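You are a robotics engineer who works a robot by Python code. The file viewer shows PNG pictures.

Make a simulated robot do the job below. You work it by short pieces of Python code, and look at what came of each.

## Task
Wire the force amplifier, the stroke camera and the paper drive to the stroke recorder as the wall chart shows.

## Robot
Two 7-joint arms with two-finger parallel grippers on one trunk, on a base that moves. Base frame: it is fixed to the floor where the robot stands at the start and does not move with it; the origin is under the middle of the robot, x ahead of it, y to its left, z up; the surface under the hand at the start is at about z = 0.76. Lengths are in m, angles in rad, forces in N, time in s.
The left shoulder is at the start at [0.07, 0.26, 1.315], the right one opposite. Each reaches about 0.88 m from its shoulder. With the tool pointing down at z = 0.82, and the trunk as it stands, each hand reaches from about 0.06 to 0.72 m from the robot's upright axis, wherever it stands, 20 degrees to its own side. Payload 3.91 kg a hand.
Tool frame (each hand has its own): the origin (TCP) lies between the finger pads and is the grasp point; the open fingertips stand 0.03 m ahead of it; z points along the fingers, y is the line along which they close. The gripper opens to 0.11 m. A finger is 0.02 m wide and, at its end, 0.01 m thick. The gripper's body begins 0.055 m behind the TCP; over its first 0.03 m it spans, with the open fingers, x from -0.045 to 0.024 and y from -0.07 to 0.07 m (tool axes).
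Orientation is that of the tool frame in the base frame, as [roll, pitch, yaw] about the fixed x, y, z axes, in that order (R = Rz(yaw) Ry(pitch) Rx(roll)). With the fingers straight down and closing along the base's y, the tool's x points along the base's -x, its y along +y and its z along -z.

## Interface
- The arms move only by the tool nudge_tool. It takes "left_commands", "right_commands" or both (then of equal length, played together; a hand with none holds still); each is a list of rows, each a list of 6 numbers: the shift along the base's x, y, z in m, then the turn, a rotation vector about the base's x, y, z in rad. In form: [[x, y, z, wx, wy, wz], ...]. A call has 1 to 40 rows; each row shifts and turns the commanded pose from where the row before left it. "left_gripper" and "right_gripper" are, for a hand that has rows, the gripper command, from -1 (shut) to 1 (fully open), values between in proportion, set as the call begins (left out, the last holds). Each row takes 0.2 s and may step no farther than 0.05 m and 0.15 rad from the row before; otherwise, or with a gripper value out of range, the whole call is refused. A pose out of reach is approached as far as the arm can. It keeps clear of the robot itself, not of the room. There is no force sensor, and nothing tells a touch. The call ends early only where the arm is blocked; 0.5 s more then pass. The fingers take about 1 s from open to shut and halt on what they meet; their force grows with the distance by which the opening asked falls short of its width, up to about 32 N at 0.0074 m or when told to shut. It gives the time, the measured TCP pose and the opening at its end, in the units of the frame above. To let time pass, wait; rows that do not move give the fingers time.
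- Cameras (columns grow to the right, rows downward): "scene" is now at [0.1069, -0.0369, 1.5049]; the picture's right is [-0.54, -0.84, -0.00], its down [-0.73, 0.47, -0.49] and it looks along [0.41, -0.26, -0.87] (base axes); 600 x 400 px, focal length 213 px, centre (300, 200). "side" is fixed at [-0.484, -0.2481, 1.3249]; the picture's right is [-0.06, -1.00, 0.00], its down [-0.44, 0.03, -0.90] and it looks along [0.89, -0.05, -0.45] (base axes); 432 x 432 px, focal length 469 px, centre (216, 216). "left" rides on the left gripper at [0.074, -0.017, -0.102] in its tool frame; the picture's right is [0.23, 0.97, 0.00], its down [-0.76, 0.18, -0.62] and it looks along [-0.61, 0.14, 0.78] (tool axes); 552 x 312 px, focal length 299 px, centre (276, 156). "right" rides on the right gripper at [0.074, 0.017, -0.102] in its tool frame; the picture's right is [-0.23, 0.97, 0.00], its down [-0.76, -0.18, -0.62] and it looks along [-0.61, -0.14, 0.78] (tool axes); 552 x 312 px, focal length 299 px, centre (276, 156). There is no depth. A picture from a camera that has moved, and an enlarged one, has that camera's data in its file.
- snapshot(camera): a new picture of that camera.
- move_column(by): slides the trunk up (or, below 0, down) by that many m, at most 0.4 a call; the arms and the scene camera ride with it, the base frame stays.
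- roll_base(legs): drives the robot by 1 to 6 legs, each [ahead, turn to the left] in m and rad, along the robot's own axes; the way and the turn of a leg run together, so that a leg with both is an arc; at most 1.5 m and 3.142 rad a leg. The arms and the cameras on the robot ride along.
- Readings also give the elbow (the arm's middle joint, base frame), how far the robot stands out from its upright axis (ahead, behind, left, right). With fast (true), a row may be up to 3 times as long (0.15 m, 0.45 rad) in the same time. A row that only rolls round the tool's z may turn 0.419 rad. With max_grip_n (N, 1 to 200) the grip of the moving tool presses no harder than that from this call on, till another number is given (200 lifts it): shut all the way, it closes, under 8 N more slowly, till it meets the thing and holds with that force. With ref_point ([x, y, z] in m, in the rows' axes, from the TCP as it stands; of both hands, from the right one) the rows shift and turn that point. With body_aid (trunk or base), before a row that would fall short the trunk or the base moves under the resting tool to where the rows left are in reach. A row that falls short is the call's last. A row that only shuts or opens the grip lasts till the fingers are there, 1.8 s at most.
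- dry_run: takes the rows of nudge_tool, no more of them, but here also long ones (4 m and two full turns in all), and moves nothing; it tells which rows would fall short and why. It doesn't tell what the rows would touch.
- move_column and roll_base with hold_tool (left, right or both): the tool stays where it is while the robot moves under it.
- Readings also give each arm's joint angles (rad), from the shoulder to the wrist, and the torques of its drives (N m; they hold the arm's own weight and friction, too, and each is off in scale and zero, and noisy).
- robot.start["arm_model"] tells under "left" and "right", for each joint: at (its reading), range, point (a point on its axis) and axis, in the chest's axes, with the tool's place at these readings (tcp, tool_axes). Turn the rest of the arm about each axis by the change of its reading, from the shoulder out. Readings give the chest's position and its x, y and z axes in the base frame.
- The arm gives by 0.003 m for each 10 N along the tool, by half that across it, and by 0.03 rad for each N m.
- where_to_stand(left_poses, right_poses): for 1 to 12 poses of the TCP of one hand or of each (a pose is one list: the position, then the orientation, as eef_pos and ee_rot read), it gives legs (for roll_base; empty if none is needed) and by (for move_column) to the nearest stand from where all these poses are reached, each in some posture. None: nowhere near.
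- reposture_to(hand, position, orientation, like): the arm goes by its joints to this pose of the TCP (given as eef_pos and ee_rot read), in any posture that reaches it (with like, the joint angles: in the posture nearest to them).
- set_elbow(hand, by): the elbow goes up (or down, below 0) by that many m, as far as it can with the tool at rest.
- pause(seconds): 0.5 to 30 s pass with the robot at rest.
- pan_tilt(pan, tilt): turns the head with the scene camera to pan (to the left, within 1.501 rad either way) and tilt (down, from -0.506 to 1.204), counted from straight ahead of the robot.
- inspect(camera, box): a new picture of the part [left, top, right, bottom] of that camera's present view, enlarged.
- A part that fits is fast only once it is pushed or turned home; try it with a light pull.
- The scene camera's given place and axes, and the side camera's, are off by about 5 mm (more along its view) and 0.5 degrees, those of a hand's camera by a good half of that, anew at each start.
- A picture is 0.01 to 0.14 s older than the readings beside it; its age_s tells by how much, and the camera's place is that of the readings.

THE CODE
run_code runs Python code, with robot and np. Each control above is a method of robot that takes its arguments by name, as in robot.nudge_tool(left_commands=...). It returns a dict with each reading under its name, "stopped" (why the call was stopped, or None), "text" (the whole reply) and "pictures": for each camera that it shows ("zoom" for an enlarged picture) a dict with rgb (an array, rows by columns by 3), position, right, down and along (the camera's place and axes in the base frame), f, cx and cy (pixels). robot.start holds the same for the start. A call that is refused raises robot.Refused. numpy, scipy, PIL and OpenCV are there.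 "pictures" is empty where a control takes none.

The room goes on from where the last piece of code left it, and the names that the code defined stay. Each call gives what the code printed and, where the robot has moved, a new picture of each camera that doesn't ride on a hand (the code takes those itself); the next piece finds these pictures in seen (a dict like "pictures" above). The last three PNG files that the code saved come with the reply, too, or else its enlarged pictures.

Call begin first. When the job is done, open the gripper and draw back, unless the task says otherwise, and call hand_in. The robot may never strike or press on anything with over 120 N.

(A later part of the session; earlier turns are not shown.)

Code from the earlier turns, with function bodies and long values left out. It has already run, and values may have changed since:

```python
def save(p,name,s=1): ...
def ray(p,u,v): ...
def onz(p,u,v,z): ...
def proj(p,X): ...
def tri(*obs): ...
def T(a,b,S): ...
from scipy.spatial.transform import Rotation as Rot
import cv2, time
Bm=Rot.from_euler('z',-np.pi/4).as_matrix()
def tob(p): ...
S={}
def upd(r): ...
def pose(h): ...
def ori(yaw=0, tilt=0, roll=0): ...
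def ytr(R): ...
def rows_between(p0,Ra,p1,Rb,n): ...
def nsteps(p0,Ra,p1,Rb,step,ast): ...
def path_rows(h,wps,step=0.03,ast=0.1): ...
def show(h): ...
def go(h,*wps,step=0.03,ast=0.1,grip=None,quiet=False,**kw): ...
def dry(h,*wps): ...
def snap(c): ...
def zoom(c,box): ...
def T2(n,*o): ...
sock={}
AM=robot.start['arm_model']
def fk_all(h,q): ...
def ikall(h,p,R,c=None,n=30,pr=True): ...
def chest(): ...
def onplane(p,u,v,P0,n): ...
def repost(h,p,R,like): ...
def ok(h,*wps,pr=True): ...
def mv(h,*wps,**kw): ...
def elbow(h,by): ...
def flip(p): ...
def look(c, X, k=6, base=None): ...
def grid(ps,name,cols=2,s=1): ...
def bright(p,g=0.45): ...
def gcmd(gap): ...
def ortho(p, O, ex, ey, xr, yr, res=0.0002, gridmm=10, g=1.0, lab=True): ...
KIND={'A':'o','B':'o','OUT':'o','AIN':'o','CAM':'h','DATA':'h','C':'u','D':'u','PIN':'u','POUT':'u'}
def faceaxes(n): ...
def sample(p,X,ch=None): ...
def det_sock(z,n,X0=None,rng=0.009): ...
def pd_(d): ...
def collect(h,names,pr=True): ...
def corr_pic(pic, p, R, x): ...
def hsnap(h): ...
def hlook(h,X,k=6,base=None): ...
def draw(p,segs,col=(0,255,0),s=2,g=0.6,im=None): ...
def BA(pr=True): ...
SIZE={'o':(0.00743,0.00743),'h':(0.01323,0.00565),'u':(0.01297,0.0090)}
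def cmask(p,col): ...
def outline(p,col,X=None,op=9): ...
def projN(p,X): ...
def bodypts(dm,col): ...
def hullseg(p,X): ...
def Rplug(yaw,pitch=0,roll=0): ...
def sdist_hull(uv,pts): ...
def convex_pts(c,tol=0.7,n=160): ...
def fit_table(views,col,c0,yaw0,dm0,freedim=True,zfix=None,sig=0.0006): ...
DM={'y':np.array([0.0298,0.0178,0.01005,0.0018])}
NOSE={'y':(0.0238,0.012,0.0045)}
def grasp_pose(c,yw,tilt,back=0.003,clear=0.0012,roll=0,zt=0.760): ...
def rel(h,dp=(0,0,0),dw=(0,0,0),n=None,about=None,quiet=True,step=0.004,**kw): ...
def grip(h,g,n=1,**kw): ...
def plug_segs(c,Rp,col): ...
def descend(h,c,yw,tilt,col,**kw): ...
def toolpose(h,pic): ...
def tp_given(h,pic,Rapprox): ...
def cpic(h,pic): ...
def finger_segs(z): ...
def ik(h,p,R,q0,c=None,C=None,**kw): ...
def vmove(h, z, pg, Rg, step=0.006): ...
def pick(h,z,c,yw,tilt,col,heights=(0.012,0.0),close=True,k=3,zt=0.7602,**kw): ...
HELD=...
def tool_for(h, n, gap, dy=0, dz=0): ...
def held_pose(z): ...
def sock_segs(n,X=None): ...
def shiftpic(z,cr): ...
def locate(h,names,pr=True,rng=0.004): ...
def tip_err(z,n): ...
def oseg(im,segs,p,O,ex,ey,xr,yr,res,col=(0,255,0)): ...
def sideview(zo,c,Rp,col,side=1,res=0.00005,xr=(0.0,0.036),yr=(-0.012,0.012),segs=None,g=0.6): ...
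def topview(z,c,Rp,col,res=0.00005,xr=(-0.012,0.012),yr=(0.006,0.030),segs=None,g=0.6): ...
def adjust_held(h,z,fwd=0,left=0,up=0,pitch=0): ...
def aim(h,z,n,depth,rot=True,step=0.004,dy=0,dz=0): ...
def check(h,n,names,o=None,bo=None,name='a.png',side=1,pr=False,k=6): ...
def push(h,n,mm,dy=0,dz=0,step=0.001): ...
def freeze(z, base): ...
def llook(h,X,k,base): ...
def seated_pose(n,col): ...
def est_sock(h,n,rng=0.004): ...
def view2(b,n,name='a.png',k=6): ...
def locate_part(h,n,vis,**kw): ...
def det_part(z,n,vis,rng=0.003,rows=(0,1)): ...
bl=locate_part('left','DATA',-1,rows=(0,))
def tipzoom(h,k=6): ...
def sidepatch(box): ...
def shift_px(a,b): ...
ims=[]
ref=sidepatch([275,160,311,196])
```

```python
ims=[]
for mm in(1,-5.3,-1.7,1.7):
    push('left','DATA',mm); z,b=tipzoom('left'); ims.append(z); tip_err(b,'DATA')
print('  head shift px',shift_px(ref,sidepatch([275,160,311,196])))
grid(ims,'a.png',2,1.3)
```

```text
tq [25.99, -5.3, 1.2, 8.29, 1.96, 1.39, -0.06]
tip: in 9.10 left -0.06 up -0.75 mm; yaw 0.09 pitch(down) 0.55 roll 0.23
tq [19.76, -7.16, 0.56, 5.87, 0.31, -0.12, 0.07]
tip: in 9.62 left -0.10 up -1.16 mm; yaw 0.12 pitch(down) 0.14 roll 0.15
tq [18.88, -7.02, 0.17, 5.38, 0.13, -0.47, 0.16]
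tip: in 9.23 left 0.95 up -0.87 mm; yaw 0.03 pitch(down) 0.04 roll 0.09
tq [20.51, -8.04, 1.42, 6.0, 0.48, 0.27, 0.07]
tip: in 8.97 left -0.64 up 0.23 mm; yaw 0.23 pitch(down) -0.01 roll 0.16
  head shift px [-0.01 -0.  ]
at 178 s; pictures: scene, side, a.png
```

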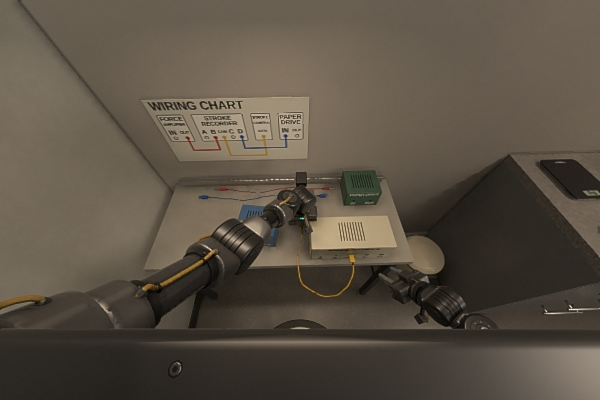

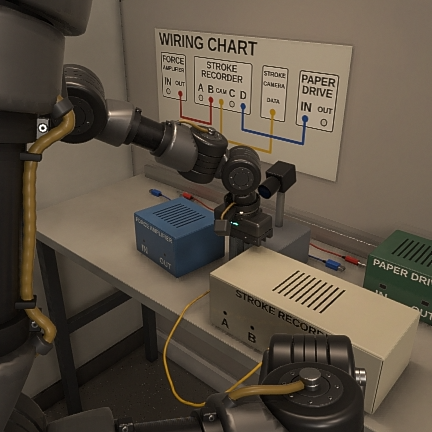

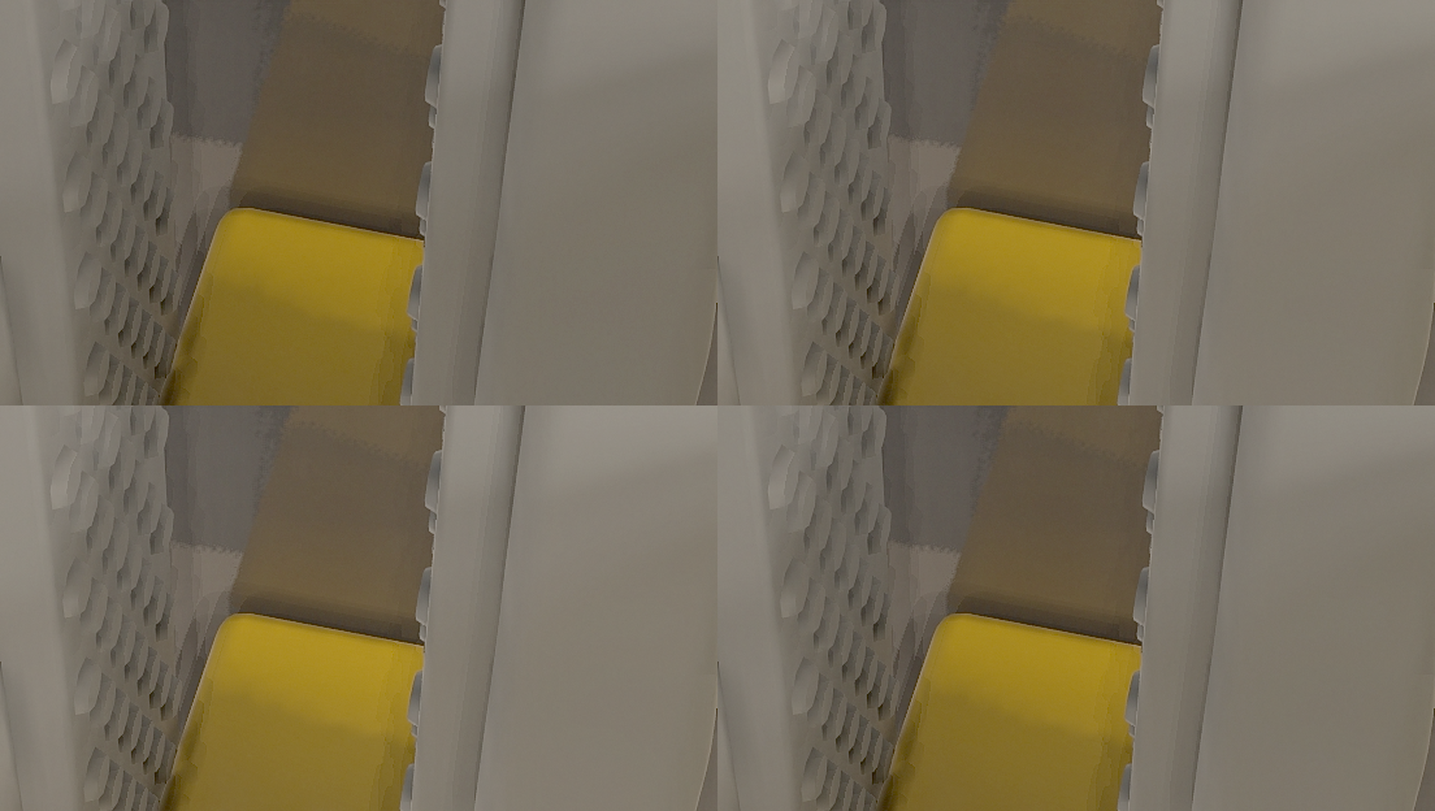

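```python
grip('left',gcmd(0.024),n=3)
rel('left',(-0.008,0.0005,0.016),step=0.004)
rel('left',(-0.04,0.015,0.025),step=0.01,quiet=False)
grip('left',gcmd(0.05))
b=hsnap('left'); c,Rp=seated_pose('DATA','y'); z=hlook('left',c,4,b)
save({'rgb':draw(z,plug_segs(c,Rp,'y')[:12],s=2)},'a.png')
fit_table([z],'y',c,0.4,DM['y'],False); print(c)
```

```text
left gap 0.0236
left [ 0.4303 -0.0042  0.872 ] [ 0.44  4.93 -0.03] gap 0.0236 q [ 0.46 -0.17 -0.5   1.1  -0.44 -1.49  1.  ] elbow [0.17 0.18 1.09]
left gap 0.0497
   med 0.27 off [-0.0002  0.0012 -0.0001]
centre [ 0.4849 -0.0193  0.8098] yaw 0.58 dims [29.8  17.8  10.05  1.8 ] table 0.8048
[ 0.4866 -0.0202  0.8062]
at 183 s; pictures: scene, side, a.png
```

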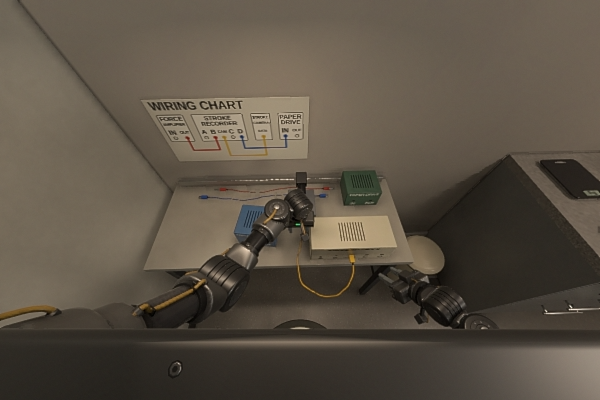

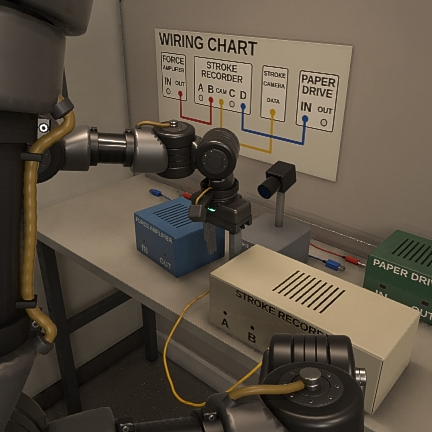

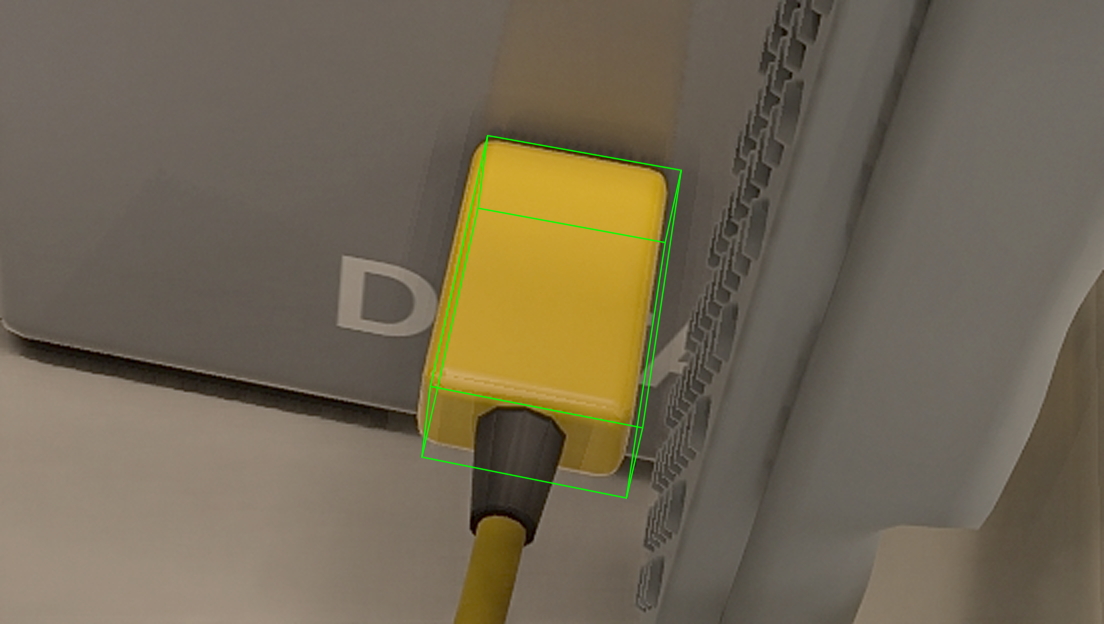

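```python
def obb(c,half,yaw=0,pitch=0): return (np.array(c,float),np.array(half,float),Rplug(yaw,pitch))
OBS={'rec':obb([0.4108,-0.2097,0.815],[0.07,0.16,0.055],0.41),'amp':obb([0.4778,0.1652,0.81],[0.07,0.08,0.05],-7.36),
 'cambase':obb([0.5718,-0.0195,0.805],[0.07,0.06,0.045],0.41),'post':obb([0.592,-0.019,0.9],[0.01,0.01,0.05]),
 'head':obb([0.596,-0.019,0.966],[0.028,0.023,0.032]),'lens':obb([0.555,-0.019,0.957],[0.023,0.018,0.022]),
 'pd':obb([0.672,-0.302,0.81],[0.07,0.08,0.05],0.41),'rail':obb([0.752,0.07,0.783],[0.018,0.53,0.023],0.41),
 'wall':obb([0.868,0,1.2],[0.1,2,1.2],0.41),'lwall':obb([0,0.795,1.2],[2,0.1,1.2]),'table':obb([0.54,0.07,0.745],[0.22,0.55,0.015])}
def hand_spheres(p,R,gap):
    P=[]
    for s in(-1,1):
        for zz in(0.025,0.015,0.005):
            for xx in(-0.005,0.005): P.append(('fing',[xx,s*(gap/2+0.0055),zz],0.0058))
        for zz in(-0.005,-0.02,-0.035,-0.048):
            for xx in(-0.004,0.004): P.append(('fing',[xx,s*(gap/2+0.008),zz],0.0085))
    for yy in np.linspace(-0.05,0.05,7):
        for xx in(-0.019,0.019):
            for zz in(-0.060,-0.08,-0.098): P.append(('body',[xx,yy,zz],0.0065))
    for yy in(-0.012,0.012):
        for zz in(-0.064,-0.092): P.append(('body',[-0.04,yy,zz],0.006))
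    P+=[('flange',[0,0,-0.12],0.038),('flange',[0,0,-0.15],0.04)]
    return [(n,p+R@np.array(x),r) for n,x,r in P]
def spheres(h,p,R,pts,gap):
    L=hand_spheres(p,R,gap); s=1 if h=='right' else -1
    L+=[('hcam',p+R@np.array([0.084,s*0.019,-0.114]),0.021),('j6',pts[5],0.056),('j5',pts[4],0.056),('elbow',pts[3],0.08)]
    L+=[('fore',pts[3]+(pts[4]-pts[3])*t,0.06) for t in(0.25,0.5,0.75)]
    return L
def clear(h,p=None,R=None,pts=None,gap=None,top=4,skip=()):
    if p is None:
        p,R=pose(h); c,C=chest(); pts=c+fk_all(h,S[h+'_joint angles'])[2]@C.T
    if gap is None: gap=S[h+'_finger_gap']
    best={}
    for n,x,r in spheres(h,p,R,pts,gap):
        for on,(c,hf,Rb) in OBS.items():
            if (n,on) in skip or (n=='fing' and on=='table'): continue
            q=np.abs(Rb.T@(x-c))-hf; d=np.linalg.norm(np.maximum(q,0))+min(q.max(),0)-r
            best[n,on]=min(best.get((n,on),9),d)
    return [(k[0]+'/'+k[1],round(float(v)*1e3)) for k,v in sorted(best.items(),key=lambda t:t[1])[:top]]
mv('left',([0.38,0.05,0.93],ori(0,15)),([0.40,0.26,0.96],ori(10,20)),step=0.02)
mv('right',([0.27,-0.33,0.95],ori(10,30)),([0.40,-0.30,0.98],ori(0,25)),step=0.02)
bL=np.array([0.6608,0.4545,0.767]); bR=np.array([0.661,-0.126,0.767]); rL=np.array([0.711,0.375,0.766]); rR=np.array([0.706,-0.15,0.766])
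for cu,cv,cz in[(0.10,0,1.415),(0.16,0,1.415),(0.10,0,1.35)]:
  c=np.array([cu,cv,cz]); print('== chest',c)
  for n,h,(p,R) in [('bL','left',grasp_pose(bL,90,5)),('bR','right',grasp_pose(bR,-90,5)),('rL','left',grasp_pose(rL,90,5,roll=8)),('rR','right',grasp_pose(rR,-90,5,roll=-8))]:
    o=ikall(h,p,R,c,n=12,pr=False)
    for q,m,pts in o[:2]: print(n,q.round(2),'marg %.2f'%m,'elbow',pts[3].round(2),clear(h,p,R,pts,0.03))
```

```text
left [0.4    0.2587 0.9613] [10.21 19.82 -0.09] gap 0.0497 q [ 0.1  -0.03  0.14  1.92 -0.56 -1.68  0.6 ] elbow [0.05 0.25 1.04]
right [ 0.4004 -0.3     0.9795] [ 0.12 24.98 -0.08] gap 0.0402 q [ 0.54  0.68 -0.67  1.89 -1.46 -0.98  2.17] elbow [ 0.15 -0.49  1.17]
== chest [0.1   0.    1.415]
bL [ 0.55  0.27  0.13  0.61 -0.19 -1.18  1.51] marg 0.58 elbow [0.39 0.36 1.12] [('fing/rail', 39), ('body/rail', 42), ('body/wall', 47), ('j6/wall', 48)]
bL [ 0.57  0.19  0.27  0.61  0.2  -1.17  1.08] marg 0.57 elbow [0.4  0.33 1.12] [('fing/rail', 39), ('body/rail', 42), ('body/wall', 47), ('j6/wall', 48)]
bR [ 0.6  -0.19 -0.33  0.57  0.13 -1.21  1.81] marg 0.22 elbow [ 0.4  -0.19  1.13] [('body/cambase', 11), ('j6/head', 16), ('j5/head', 22), ('fing/cambase', 25)]
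bR [ 0.98 -0.3   2.26  0.27  0.61  0.59 -0.49] marg 0.10 elbow [ 0.46 -0.18  1.19] [('body/cambase', 11), ('j6/head', 16), ('fing/cambase', 25), ('flange/cambase', 34)]
== chest [0.16  0.    1.415]
bL [ 0.32  0.28  0.21  0.98 -0.42 -1.31  1.71] marg 0.68 elbow [0.38 0.37 1.08] [('fing/rail', 39), ('body/rail', 42), ('body/wall', 47), ('j6/wall', 48)]
bL [ 0.32  0.17  0.29  1.02  0.07 -1.35  1.19] marg 0.58 elbow [0.38 0.33 1.07] [('fing/rail', 39), ('body/rail', 42), ('body/wall', 47), ('j6/wall', 48)]
bR [ 0.99 -0.   -1.89  0.74 -1.   -0.25 -2.37] marg 0.40 elbow [ 0.54 -0.24  1.2 ] [('body/cambase', 11), ('j6/head', 16), ('fing/cambase', 25), ('flange/cambase', 34)]
bR [ 0.36 -0.15 -0.41  0.97  0.37 -1.38  1.62] marg 0.25 elbow [ 0.38 -0.19  1.08] [('j5/head', 9), ('body/cambase', 11), ('j5/lens', 16), ('j6/head', 16)]
rL [ 0.58  0.13  0.06  0.61  0.13 -1.33  1.33] marg 0.53 elbow [0.47 0.3  1.12] [('j6/wall', -32), ('body/wall', -19), ('fing/rail', -15), ('flange/wall', -10)]
rL [ 1.02  0.13  2.54  0.33  0.67  0.64 -0.97] marg 0.03 elbow [0.54 0.32 1.2 ] [('j6/wall', -32), ('body/wall', -19), ('fing/rail', -15), ('flange/wall', -10)]
rR [ 0.66 -0.18 -0.25  0.44  0.09 -1.28  1.77] marg 0.23 elbow [ 0.48 -0.19  1.14] [('j6/wall', -23), ('body/wall', -10), ('fing/rail', -7), ('flange/wall', -1)]
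== chest [0.1  0.   1.35]
bL [ 0.47  0.28  0.23  0.96 -0.45 -1.45  1.71] marg 0.56 elbow [0.37 0.37 1.04] [('fing/rail', 39), ('body/rail', 42), ('body/wall', 47), ('j6/wall', 48)]
bL [ 0.46  0.22  0.23  1.   -0.04 -1.48  1.33] marg 0.53 elbow [0.37 0.34 1.03] [('fing/rail', 39), ('body/rail', 42), ('body/wall', 47), ('j6/wall', 48)]
bR [ 1.14 -0.06 -1.97  0.65 -1.07 -0.05 -2.36] marg 0.34 elbow [ 0.5  -0.22  1.18] [('body/cambase', 11), ('j6/head', 16), ('fing/cambase', 25), ('flange/cambase', 34)]
bR [ 0.51 -0.13 -0.38  0.97  0.15 -1.52  1.8 ] marg 0.27 elbow [ 0.37 -0.2   1.04] [('body/cambase', 11), ('j6/head', 16), ('j5/head', 24), ('fing/cambase', 25)]
rL [ 0.78  0.14  0.03  0.47  0.13 -1.38  1.34] marg 0.44 elbow [0.46 0.31 1.1 ] [('j6/wall', -32), ('body/wall', -19), ('fing/rail', -15), ('flange/wall', -10)]
at 190 s; pictures: scene, side
```

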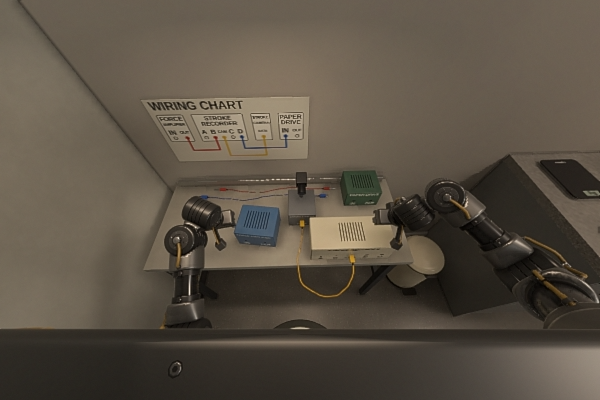

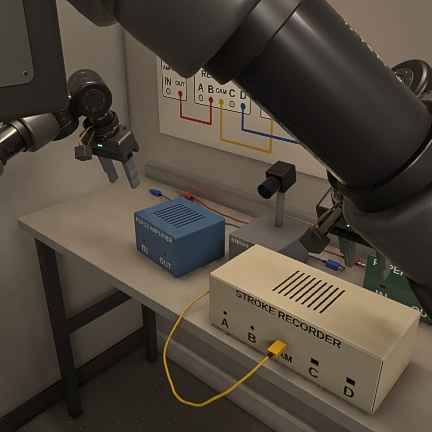

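```python
r=upd(robot.roll_base(legs=[[0.23,0.0],[0,0.10]])); print(S['robot x, y, heading'],chest()[0]); show('left'); show('right'); print(clear('left'),clear('right'))
robot.pan_tilt(pan=0,tilt=1.1)
p,R=grasp_pose(bR,-90,0)
for q,m,pts in ikall('right',p,R,n=24,pr=False): print(q.round(2),'marg %.2f'%m,'elbow',pts[3].round(2),clear('right',p,R,pts,0.03))
```

```text
[0.0987, -0.1057, -0.708] [ 0.1397 -0.0076  1.417 ]
left [0.6017 0.2983 0.9645] [15.78 20.05  0.09] gap 0.0497 q [ 0.09 -0.02  0.13  1.92 -0.56 -1.67  0.61] elbow [0.26 0.26 1.04]
right [ 0.6557 -0.2556  0.9795] [ 5.65 25.21 -0.03] gap 0.0402 q [ 0.53  0.68 -0.67  1.89 -1.46 -0.98  2.17] elbow [ 0.43 -0.46  1.16]
[('fing/amp', 97), ('fing/wall', 138), ('body/wall', 140), ('body/amp', 149)] [('fing/pd', 89), ('fing/wall', 91), ('body/wall', 98), ('j5/wall', 118)]
[ 0.99  0.15 -1.87  0.86 -0.91 -0.2  -2.34] marg 0.55 elbow [ 0.54 -0.26  1.2 ] [('body/cambase', 18), ('fing/cambase', 31), ('j6/head', 33), ('flange/cambase', 40)]
[ 0.33 -0.08 -0.22  1.04  0.04 -1.38  1.84] marg 0.32 elbow [ 0.38 -0.21  1.07] [('body/cambase', 18), ('fing/cambase', 31), ('j6/head', 33), ('flange/cambase', 40)]
at 193 s; pictures: scene, side
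```

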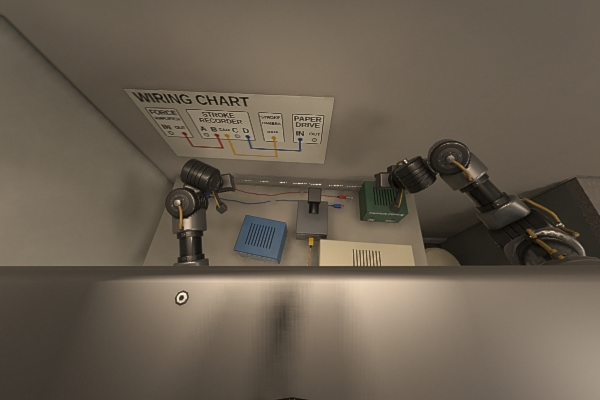

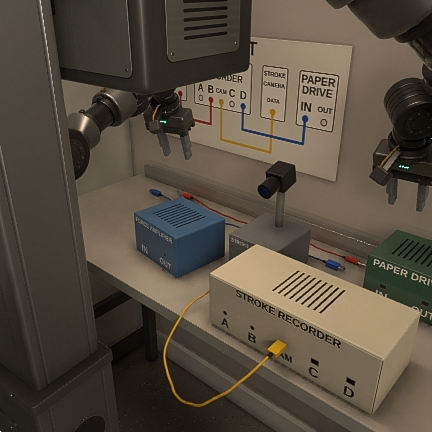

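```python
mv('right',([0.58,-0.30,0.96],ori(0,20)),step=0.02)
elbow('right',-0.12); print(clear('right'))
```

```text
right [ 0.5795 -0.3009  0.9618] [-0.04 19.88  0.09] gap 0.0402 q [ 0.62  0.92 -1.04  2.07 -1.32 -0.89  2.47] elbow [ 0.41 -0.53  1.22]
right [ 0.5811 -0.299   0.9616] [-0.04 19.82  0.09] gap 0.0402 q [ 0.51  0.87 -0.85  2.06 -1.42 -0.91  2.44] elbow [ 0.4  -0.52  1.2 ]
[('fing/pd', 72), ('fing/rec', 117), ('body/rec', 148), ('hcam/rec', 149)]
at 195 s; pictures: scene, side
```

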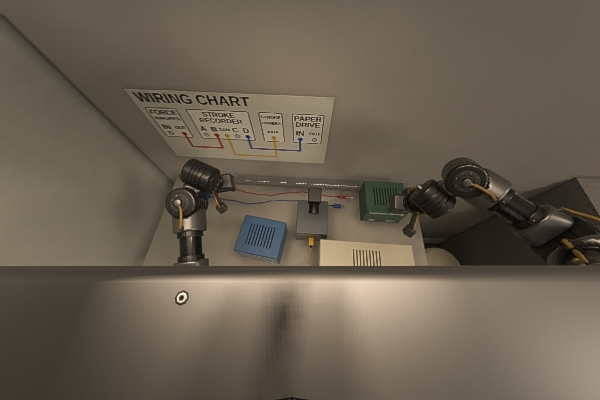

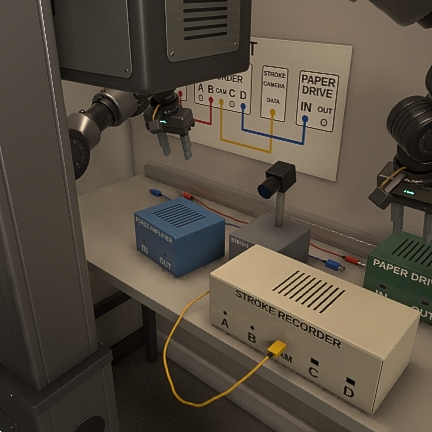

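```python
def jpath_clear(h,q1,n=12):
    q0=np.array(S[h+'_joint angles']); c,C=chest(); worst=[]
    for t in np.linspace(0,1,n):
        p,R,pts,_=fk_all(h,q0+(np.array(q1)-q0)*t); worst.append(clear(h,c+C@p,C@R,c+pts@C.T,top=1)[0])
    return min(worst,key=lambda w:w[1])
def safe_repost(h,p,R,like,minc=40):
    q,e,m,pts=ik(h,p,R,like,w=0.0); w=jpath_clear(h,q); print('aim',q.round(2),'err %.4f marg %.2f'%(e,m),w)
    if e>1e-3 or w[1]<minc: raise RuntimeError('not safe')
    upd(robot.reposture_to(hand=h,position=list(map(float,Bm@np.array(p))),orientation=list(map(float,Rot.from_matrix(Bm@R).as_euler('xyz'))),like=list(map(float,q)))); show(h)
mv('right',([0.60,-0.33,0.99],ori(0,25)),step=0.02)
safe_repost('right',[0.61,-0.33,0.99],ori(0,25),[0.0,0.25,-0.1,2.1,0,-1.7,0.2])
```

```text
right [ 0.5994 -0.3318  0.9886] [-0.14 24.98  0.08] gap 0.0402 q [ 0.55  1.01 -0.92  2.1  -1.21 -0.88  2.32] elbow [ 0.39 -0.55  1.24]
aim [ 0.03 -0.12  0.38  2.1   0.15 -1.67 -0.47] err 0.0000 marg 0.28 ('fing/wall', 0)
Traceback (most recent call last):
  File "code69", line 12, in <module>
    safe_repost('right',[0.61,-0.33,0.99],ori(0,25),[0.0,0.25,-0.1,2.1,0,-1.7,0.2])
    ~~~~~~~~~~~^^^^^^^^^^^^^^^^^^^^^^^^^^^^^^^^^^^^^^^^^^^^^^^^^^^^^^^^^^^^^^^^^^^^
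  File "code69", line 9, in safe_repost
    if e>1e-3 or w[1]<minc: raise RuntimeError('not safe')
                            ^^^^^^^^^^^^^^^^^^^^^^^^^^^^^^
RuntimeError: not safe
at 196 s; pictures: scene, side
```

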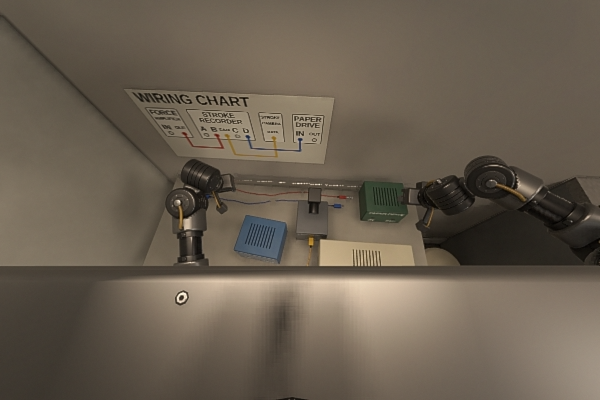

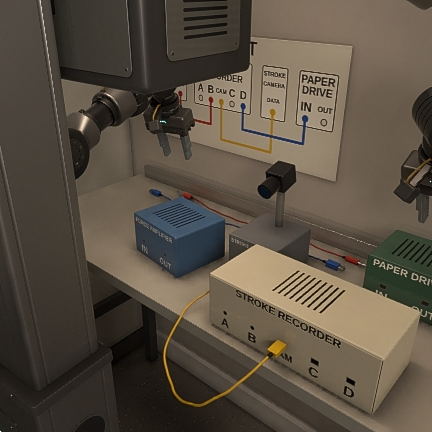

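```python
upd(robot.roll_base(legs=[[-0.16,0.0]])); p,R=pose('right'); print(p)
safe_repost('right',p+[0.0,0.01,0],ori(0,25),[0.0,0.3,-0.2,2.1,0,-1.7,0.4])
upd(robot.roll_base(legs=[[0.16,0.0]])); print(chest()[0]); show('right'); show('left')
```

```text
[ 0.4352 -0.3437  0.9886]
aim [-0.02 -0.11  0.34  2.14  0.16 -1.67 -0.44] err 0.0000 marg 0.29 ('fing/rec', 88)
right [ 0.4349 -0.3335  0.9881] [ 0.24 25.04 -0.08] gap 0.0402 q [-0.01 -0.14  0.36  2.14  0.14 -1.66 -0.45] elbow [ 0.09 -0.23  1.04]
[ 0.1348 -0.0047  1.4159]
right [ 0.5927 -0.3199  0.9875] [ 0.27 25.04 -0.13] gap 0.0402 q [-0.01 -0.13  0.36  2.14  0.13 -1.66 -0.44] elbow [ 0.25 -0.22  1.04]
left [0.5967 0.3005 0.9602] [15.91 19.88 -0.03] gap 0.0497 q [ 0.09 -0.02  0.13  1.92 -0.56 -1.67  0.61] elbow [0.25 0.26 1.04]
at 203 s; pictures: scene, side
```

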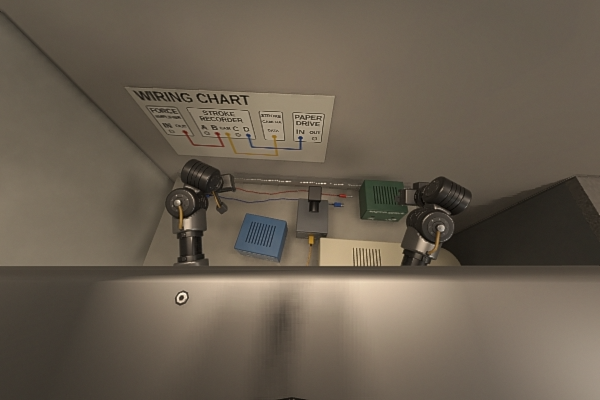

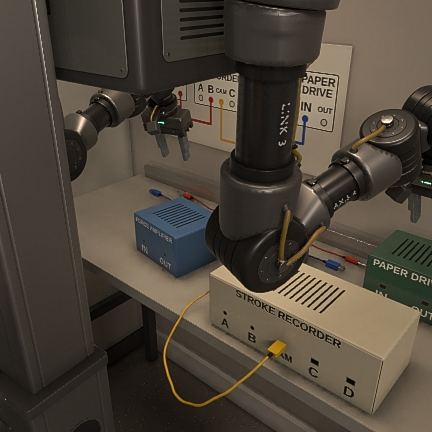

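```python
def ik_track(h,p,R,q):
    c,C=chest(); pt=C.T@(p-c); Rt=C.T@R; q=np.array(q,float); rg=np.array(AM[h]['range'])
    for it in range(8):
        P,Q,pts,axs=fk_all(h,q); e=np.r_[pt-P,0.3*Rot.from_matrix(Rt@Q.T).as_rotvec()]
        J=np.vstack([np.cross(axs,P-pts).T,0.3*axs.T]); q=np.clip(q+J.T@np.linalg.solve(J@J.T+1e-5*np.eye(6),e),rg[:,0],rg[:,1])
    return q,c+fk_all(h,q)[2]@C.T
def path_clear(h,wps,gap=None,skip=()):
    p0,Ra=pose(h); q=S[h+'_joint angles']; best={}
    for p1,Rb in wps:
        p1=np.array(p1,float); n=nsteps(p0,Ra,p1,Rb,0.02,0.15); w=Rot.from_matrix(Rb@Ra.T).as_rotvec()
        for t in np.arange(1,n+1)/n:
            p=p0+(p1-p0)*t; R=Rot.from_rotvec(w*t).as_matrix()@Ra; q,pts=ik_track(h,p,R,q)
            for k,v in clear(h,p,R,pts,gap,3,skip): best[k]=min(best.get(k,999),v)
        p0,Ra=p1,Rb
    return sorted(best.items(),key=lambda t:t[1])[:3],q
def smv(h,*wps,minc=8,gap=None,**kw):
    w,q=path_clear(h,wps,gap); print('  clear',w)
    if w[0][1]<minc: raise RuntimeError('too close')
    kw.setdefault('step',0.02)
    return mv(h,*wps,**kw)
sock['PIN']=np.array([0.602,-0.2622,0.8056]); sock['POUT']=np.array([0.6026,-0.3422,0.8056])
grip('right',1.0)
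E={'PIN':[],'POUT':[]}
for p,R in[([0.555,-0.305,0.90],ori(0,15)),([0.555,-0.305,0.85],ori(0,10)),([0.57,-0.30,0.835],ori(0,5))]:
    smv('right',(p,R)); b=hsnap('right'); ds=[det_sock(hlook('right',sock[n],6,b),n) for n in E]
    for d in ds: pd_(d)
    k=0.08/np.linalg.norm(ds[0]['X']-ds[1]['X']); print('scale',k)
    for d in ds: E[d['n']].append(b['position']+(d['X']-b['position'])*k)
print(np.array(E['PIN']),np.array(E['POUT']))
save(flip(b),'a.png',1.5)
```

```text
right gap 0.1101
  clear [('fing/pd', 33), ('fing/rec', 67), ('body/rec', 85)]
right [ 0.5556 -0.3041  0.899 ] [ 0.09 15.3   0.14] gap 0.1101 q [-0.12 -0.09  0.27  1.96  0.12 -1.56 -0.33] elbow [ 0.21 -0.23  1.04]
PIN [ 0.602  -0.2632  0.8051] w 13.01 h 8.98 rms 0.010 sc 0.98 dist 0.2173
POUT [ 0.6026 -0.3429  0.8051] w 13.03 h 9.01 rms 0.020 sc 0.97 dist 0.2288
scale 1.0028549538148448
  clear [('fing/pd', 30), ('body/rec', 50), ('fing/rec', 56)]
right [ 0.5533 -0.3036  0.8522] [ 0.11  9.97 -0.32] gap 0.1101 q [-0.1  -0.06  0.23  1.79  0.12 -1.51 -0.29] elbow [ 0.21 -0.24  1.04]
PIN [ 0.602  -0.2625  0.8057] w 12.95 h 8.98 rms 0.000 sc 0.98 dist 0.1892
POUT [ 0.6026 -0.3419  0.8058] w 12.95 h 8.96 rms 0.000 sc 0.93 dist 0.2009
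scale 1.0075258149699358
  clear [('fing/pd', 19), ('body/pd', 34), ('hcam/rec', 50)]
right [ 0.5697 -0.3004  0.8336] [-0.34  4.58  0.15] gap 0.1101 q [-0.01 -0.02  0.19  1.65  0.14 -1.55 -0.25] elbow [ 0.25 -0.26  1.04]
PIN [ 0.602  -0.2633  0.8053] w 13.05 h 9.04 rms 0.000 sc 0.92 dist 0.1677
POUT [ 0.6026 -0.3434  0.8053] w 13.06 h 9.06 rms 0.000 sc 0.79 dist 0.1795
scale 0.9992846922947116
[[ 0.6024 -0.2631  0.8047]
 [ 0.6031 -0.2623  0.8047]
 [ 0.6019 -0.2633  0.8054]] [[ 0.603  -0.3431  0.8046]
 [ 0.6037 -0.3423  0.8048]
 [ 0.6025 -0.3433  0.8054]]
at 208 s; pictures: scene, side, a.png
```

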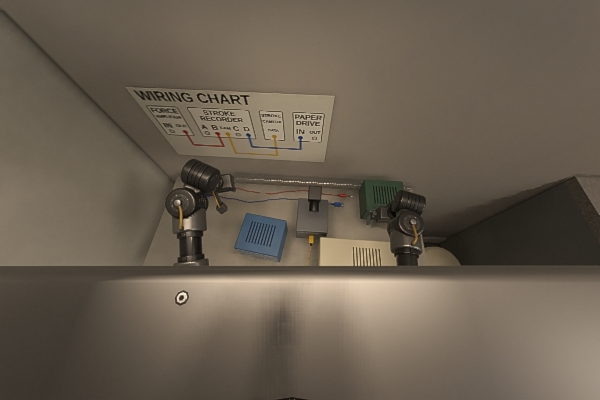

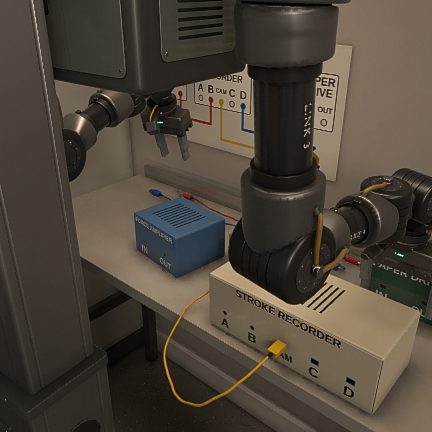

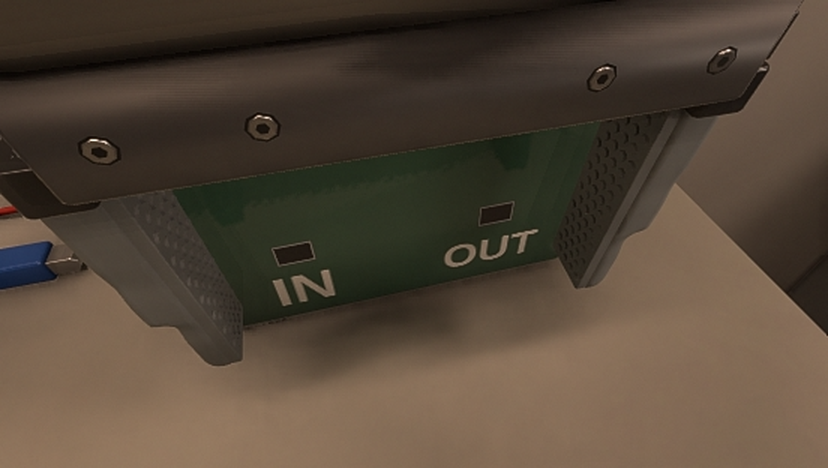

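```python
sock['PIN']=np.array([0.6023,-0.2629,0.8053]); sock['POUT']=sock['PIN']+Rplug(0.41)@[0,-0.08,0]
smv('right',([0.56,-0.30,0.93],ori(0,10)))
grip('right',gcmd(0.032)); grip('left',1.0)
BV=[]
for p,R in [([0.60,0.42,0.90],ori(10,25)),([0.62,0.44,0.83],ori(10,30)),([0.65,0.42,0.83],ori(60,20)),([0.655,0.45,0.84],ori(90,3))]:
    smv('left',(p,R)); BV.append(hlook('left',bL,3.5))
grid([bright(z,0.7) for z in BV],'a.png',2,1.4)
cBL,ywBL,dm,off=fit_table(BV[1:],'b',bL,90,[0.03,0.016,0.014,0.002])
```

```text
clear [('fing/pd', 20), ('body/pd', 52), ('body/rec', 67)]
right [ 0.5592 -0.3025  0.9315] [ 0.18 10.08  0.09] gap 0.1101 q [-0.06 -0.    0.18  2.    0.14 -1.77 -0.24] elbow [ 0.23 -0.26  1.04]
right gap 0.0322
left gap 0.11
  clear [('fing/amp', 86), ('fing/rail', 124), ('body/amp', 131)]
left [0.6011 0.4198 0.9008] [10.15 25.15 -0.08] gap 0.11 q [ 0.1   0.06  0.44  1.66 -0.66 -1.31  0.33] elbow [0.24 0.3  1.04]
  clear [('fing/rail', 79), ('body/table', 106), ('hcam/table', 106)]
left [0.6195 0.4413 0.8298] [ 9.77 29.85 -0.03] gap 0.11 q [ 0.08  0.19  0.24  1.38 -0.39 -0.94  0.26] elbow [0.24 0.35 1.05]
  clear [('fing/rail', 17), ('fing/wall', 50), ('body/wall', 67)]
left [0.6522 0.419  0.8299] [60.28 20.23 -0.14] gap 0.11 q [ 0.31  0.13 -0.12  1.16  0.48 -1.24  0.59] elbow [0.33 0.31 1.07]
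  clear [('fing/rail', 12), ('fing/wall', 38), ('body/wall', 53)]
left [0.6537 0.4496 0.839 ] [89.72  2.64 -0.03] gap 0.11 q [ 0.5   0.08  0.23  0.93  0.52 -1.4   0.73] elbow [0.39 0.31 1.1 ]
   med 0.12 off [0.1195 0.5203 0.4222]
   med 0.17 off [ 0.0098 -0.141  -0.4778]
   med 0.13 off [-0.13   -0.3794  0.0555]
centre [0.6675 0.4585 0.7688] yaw 89.84 dims [29.5887 15.5363 13.7542  1.9367] table 0.7620
at 219 s; pictures: scene, side, a.png
```

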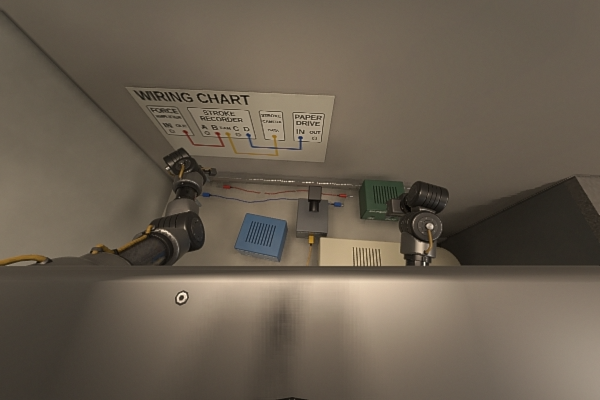

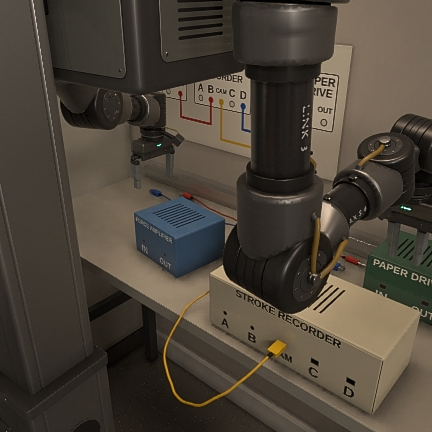

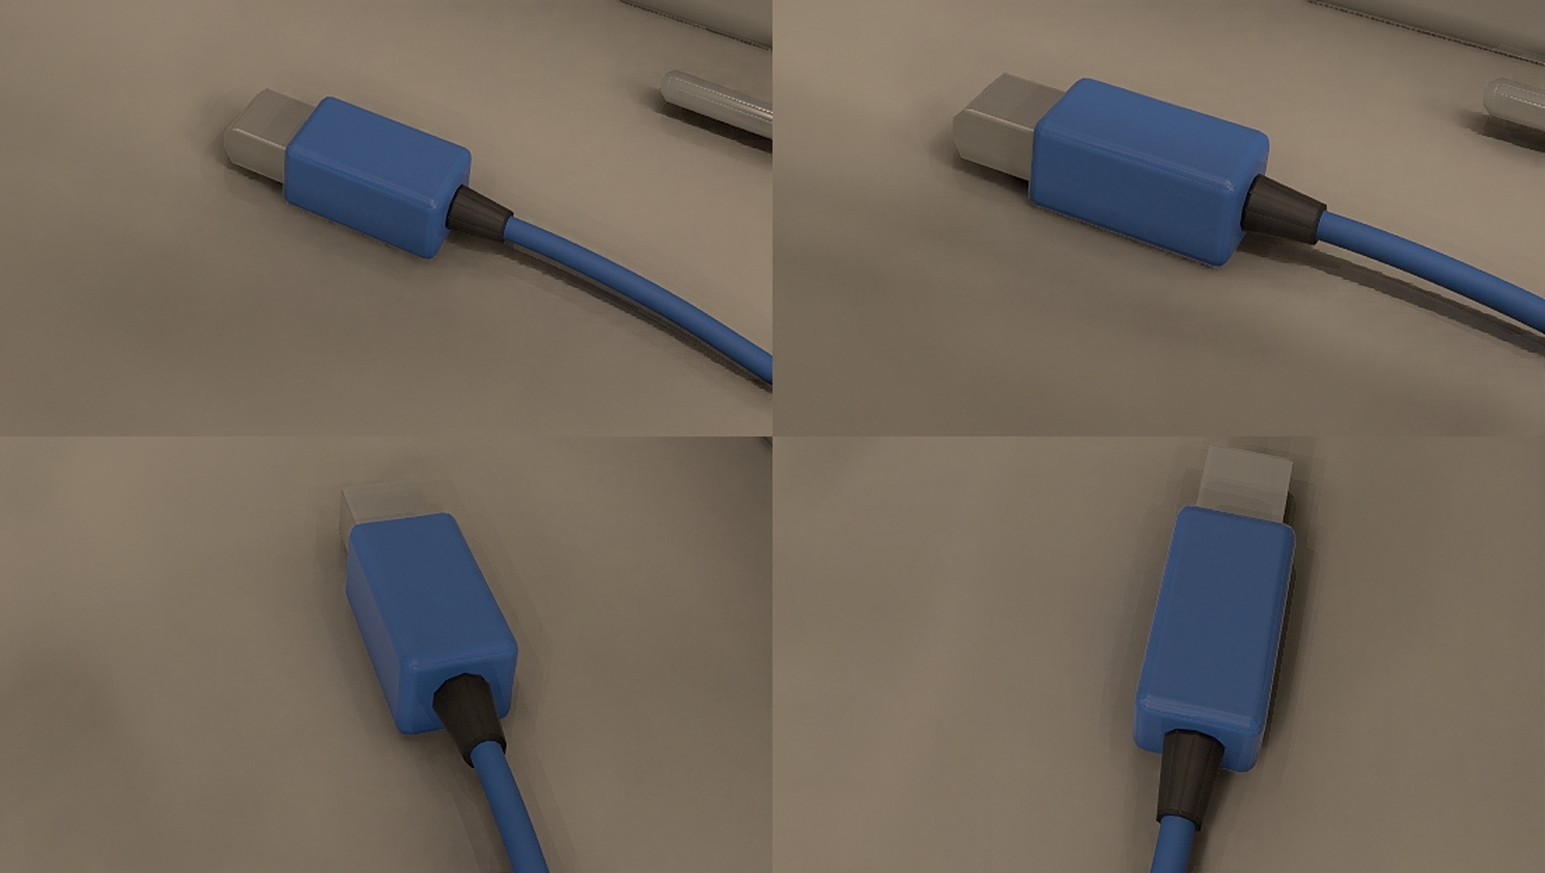

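```python
cBL,ywBL,dm,off=fit_table(BV,'b',cBL,90,[0.03,0.016,0.014,0.002],zfix=0.7603)
DM['b']=dm.copy(); Rp=Rplug(ywBL)
a=ortho(BV[3],cBL+off[3]+Rp@[0,0,0.004],-Rp[:,1],Rp[:,0],(-0.012,0.012),(0.008,0.032),0.00004,1,0.6)
b=ortho(BV[1],cBL+off[1]+Rp@[0,0.006,0],Rp[:,0],Rp[:,2],(0.008,0.032),(-0.012,0.012),0.00004,1,0.6)
grid([a,b],'a.png',2,1.2)
```

```text
med 0.1 off [-0.0754  0.5749  0.217 ]
   med 0.12 off [0.7967 0.0113 0.8249]
   med 0.17 off [-0.073   0.0273 -0.2636]
   med 0.13 off [-0.6496 -0.6136 -0.01  ]
centre [0.668  0.4595 0.7676] yaw 89.82 dims [29.8002 15.6534 13.8812  1.9556] table 0.7606
at 219 s; pictures: a.png
```

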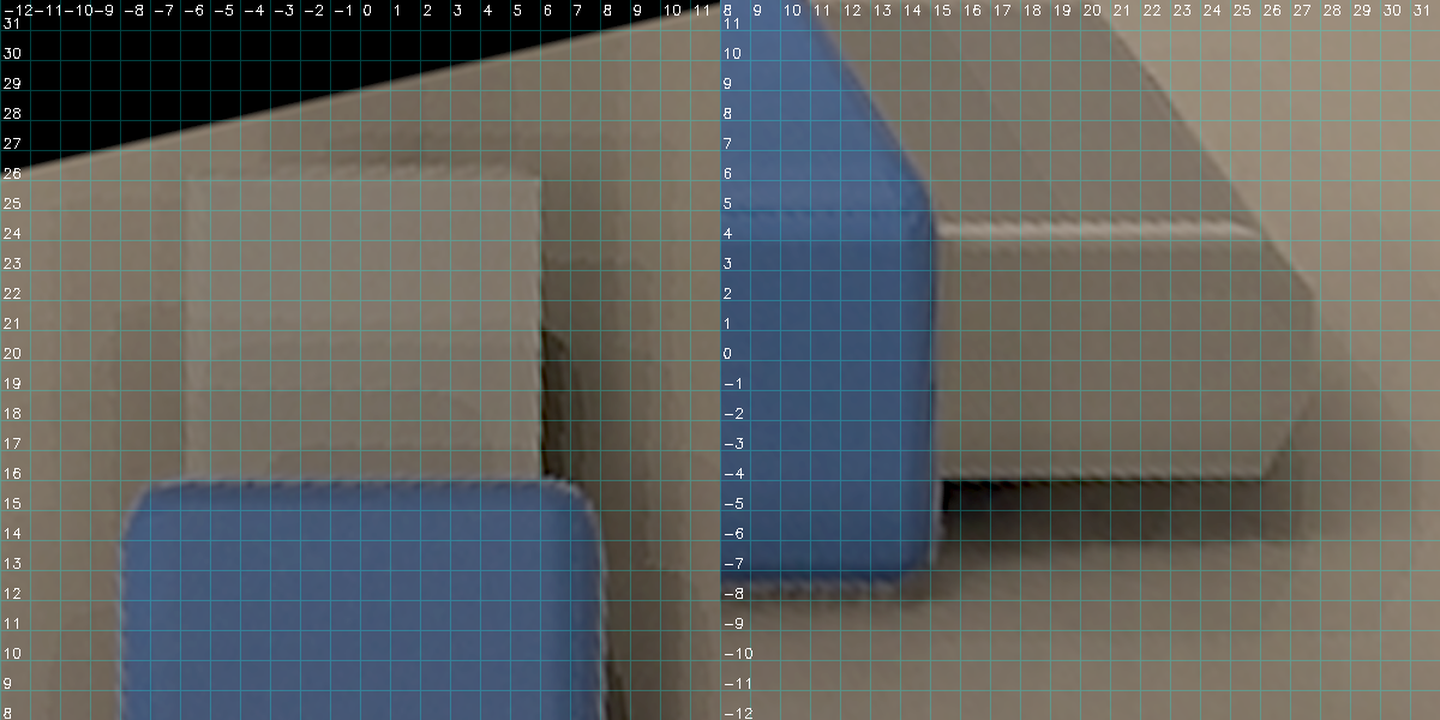

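```python
NOSE['b']=(0.028,0.0118,0.0081)
grip('left',gcmd(0.032))
z=hlook('left',cBL,3.5); cBL,ywBL,_,_=fit_table([z],'b',cBL,ywBL,DM['b'],False,zfix=0.7603)
print(ok('left',grasp_pose(cBL,ywBL,5)),path_clear('left',[grasp_pose(cBL,ywBL,5)]))
z,cBL,ywBL=pick('left',z,cBL,ywBL,5,'b',zt=0.7603,clear=0.0015)
a=draw(z,finger_segs(z)+plug_segs(cBL,Rplug(ywBL),'b'),s=1.4)
def set_held(h,z,c,yw,col,tilt):
    ct=z['tR'].T@(c-z['tp']); ct[1]=0; HELD[h]=dict(c=ct,R=ori(0,tilt).T,col=col); print('held',ct*1e3)
set_held('left',z,cBL,ywBL,'b',5)
grip('left',-1)
zg=hlook('left',cBL,3); b=draw(zg,plug_segs(*held_pose(zg),'b'),s=1.4)
grid([a,b],'a.png')
```

```text
left gap 0.032
   med 0.15 off [-0.0008 -0.0001  0.2306]
centre [0.6673 0.4589 0.7673] yaw 89.79 dims [29.8002 15.6534 13.8812  1.9556] table 0.7604
True ([('fing/rail', 31), ('body/rail', 40), ('body/wall', 41)], array([ 0.6237,  0.0966,  0.2887,  0.5567,  0.4033, -1.1171,  0.8274]))
   med 0.15 off [-0.0007 -0.0002  0.1271]
centre [0.6674 0.4597 0.7673] yaw 89.52 dims [29.8002 15.6534 13.8812  1.9556] table 0.7604
plug in tool [-2.1675  1.7808 37.9606] wanted [-2.9885 -0.0242 25.6183] z read 0.8041 0.8050432826272531
   med 0.22 off [-0.0011 -0.0002 -0.4458]
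centre [0.6685 0.459  0.767 ] yaw 89.57 dims [29.8002 15.6534 13.8812  1.9556] table 0.7601
plug in tool [-3.2886 -1.5313 25.574 ] wanted [-2.9886  0.0048 25.8738] z read 0.7926 0.7917736185083858
held [-3.3289  0.     25.13  ]
left gap 0.0151
at 224 s; pictures: scene, side, a.png
```

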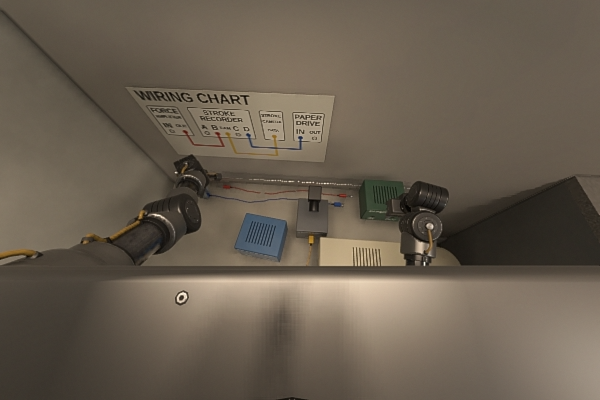

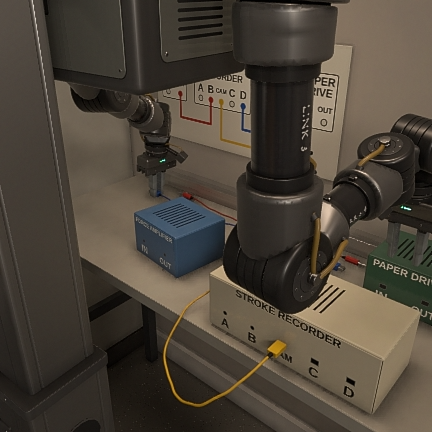

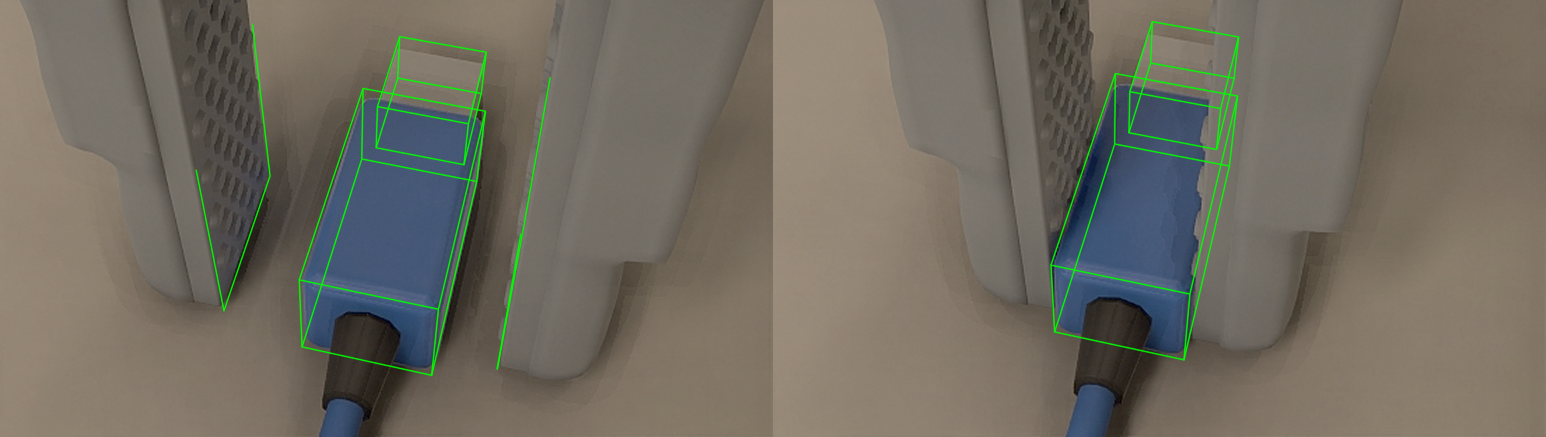

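```python
Wr=[([0.62,-0.23,0.93],ori(-45,3)),([0.66,-0.17,0.91],ori(-90,0)),([0.662,-0.14,0.84],ori(-90,0))]
print(path_clear('right',Wr+[grasp_pose(bR+[0.002,0,0],-90,0)]), ok('right',*Wr,grasp_pose(bR,-90,0)))
smv('right',*Wr[:2]); print(clear('right'))
```

```text
([('j5/head', 10), ('body/cambase', 18), ('j5/lens', 19)], array([ 0.3649, -0.1765, -0.1401,  0.9692,  0.4902, -1.3301,  1.3662])) True
  clear [('fing/pd', 30), ('hcam/head', 48), ('body/wall', 53)]
right [ 0.6592 -0.1698  0.9101] [-90.02  -0.    -0.09] gap 0.0322 q [ 0.33  0.03 -0.34  1.47  0.61 -1.81  1.37] elbow [ 0.37 -0.25  1.07]
[('fing/pd', 48), ('j6/wall', 52), ('body/wall', 53), ('hcam/head', 54)]
at 227 s; pictures: scene, side
```

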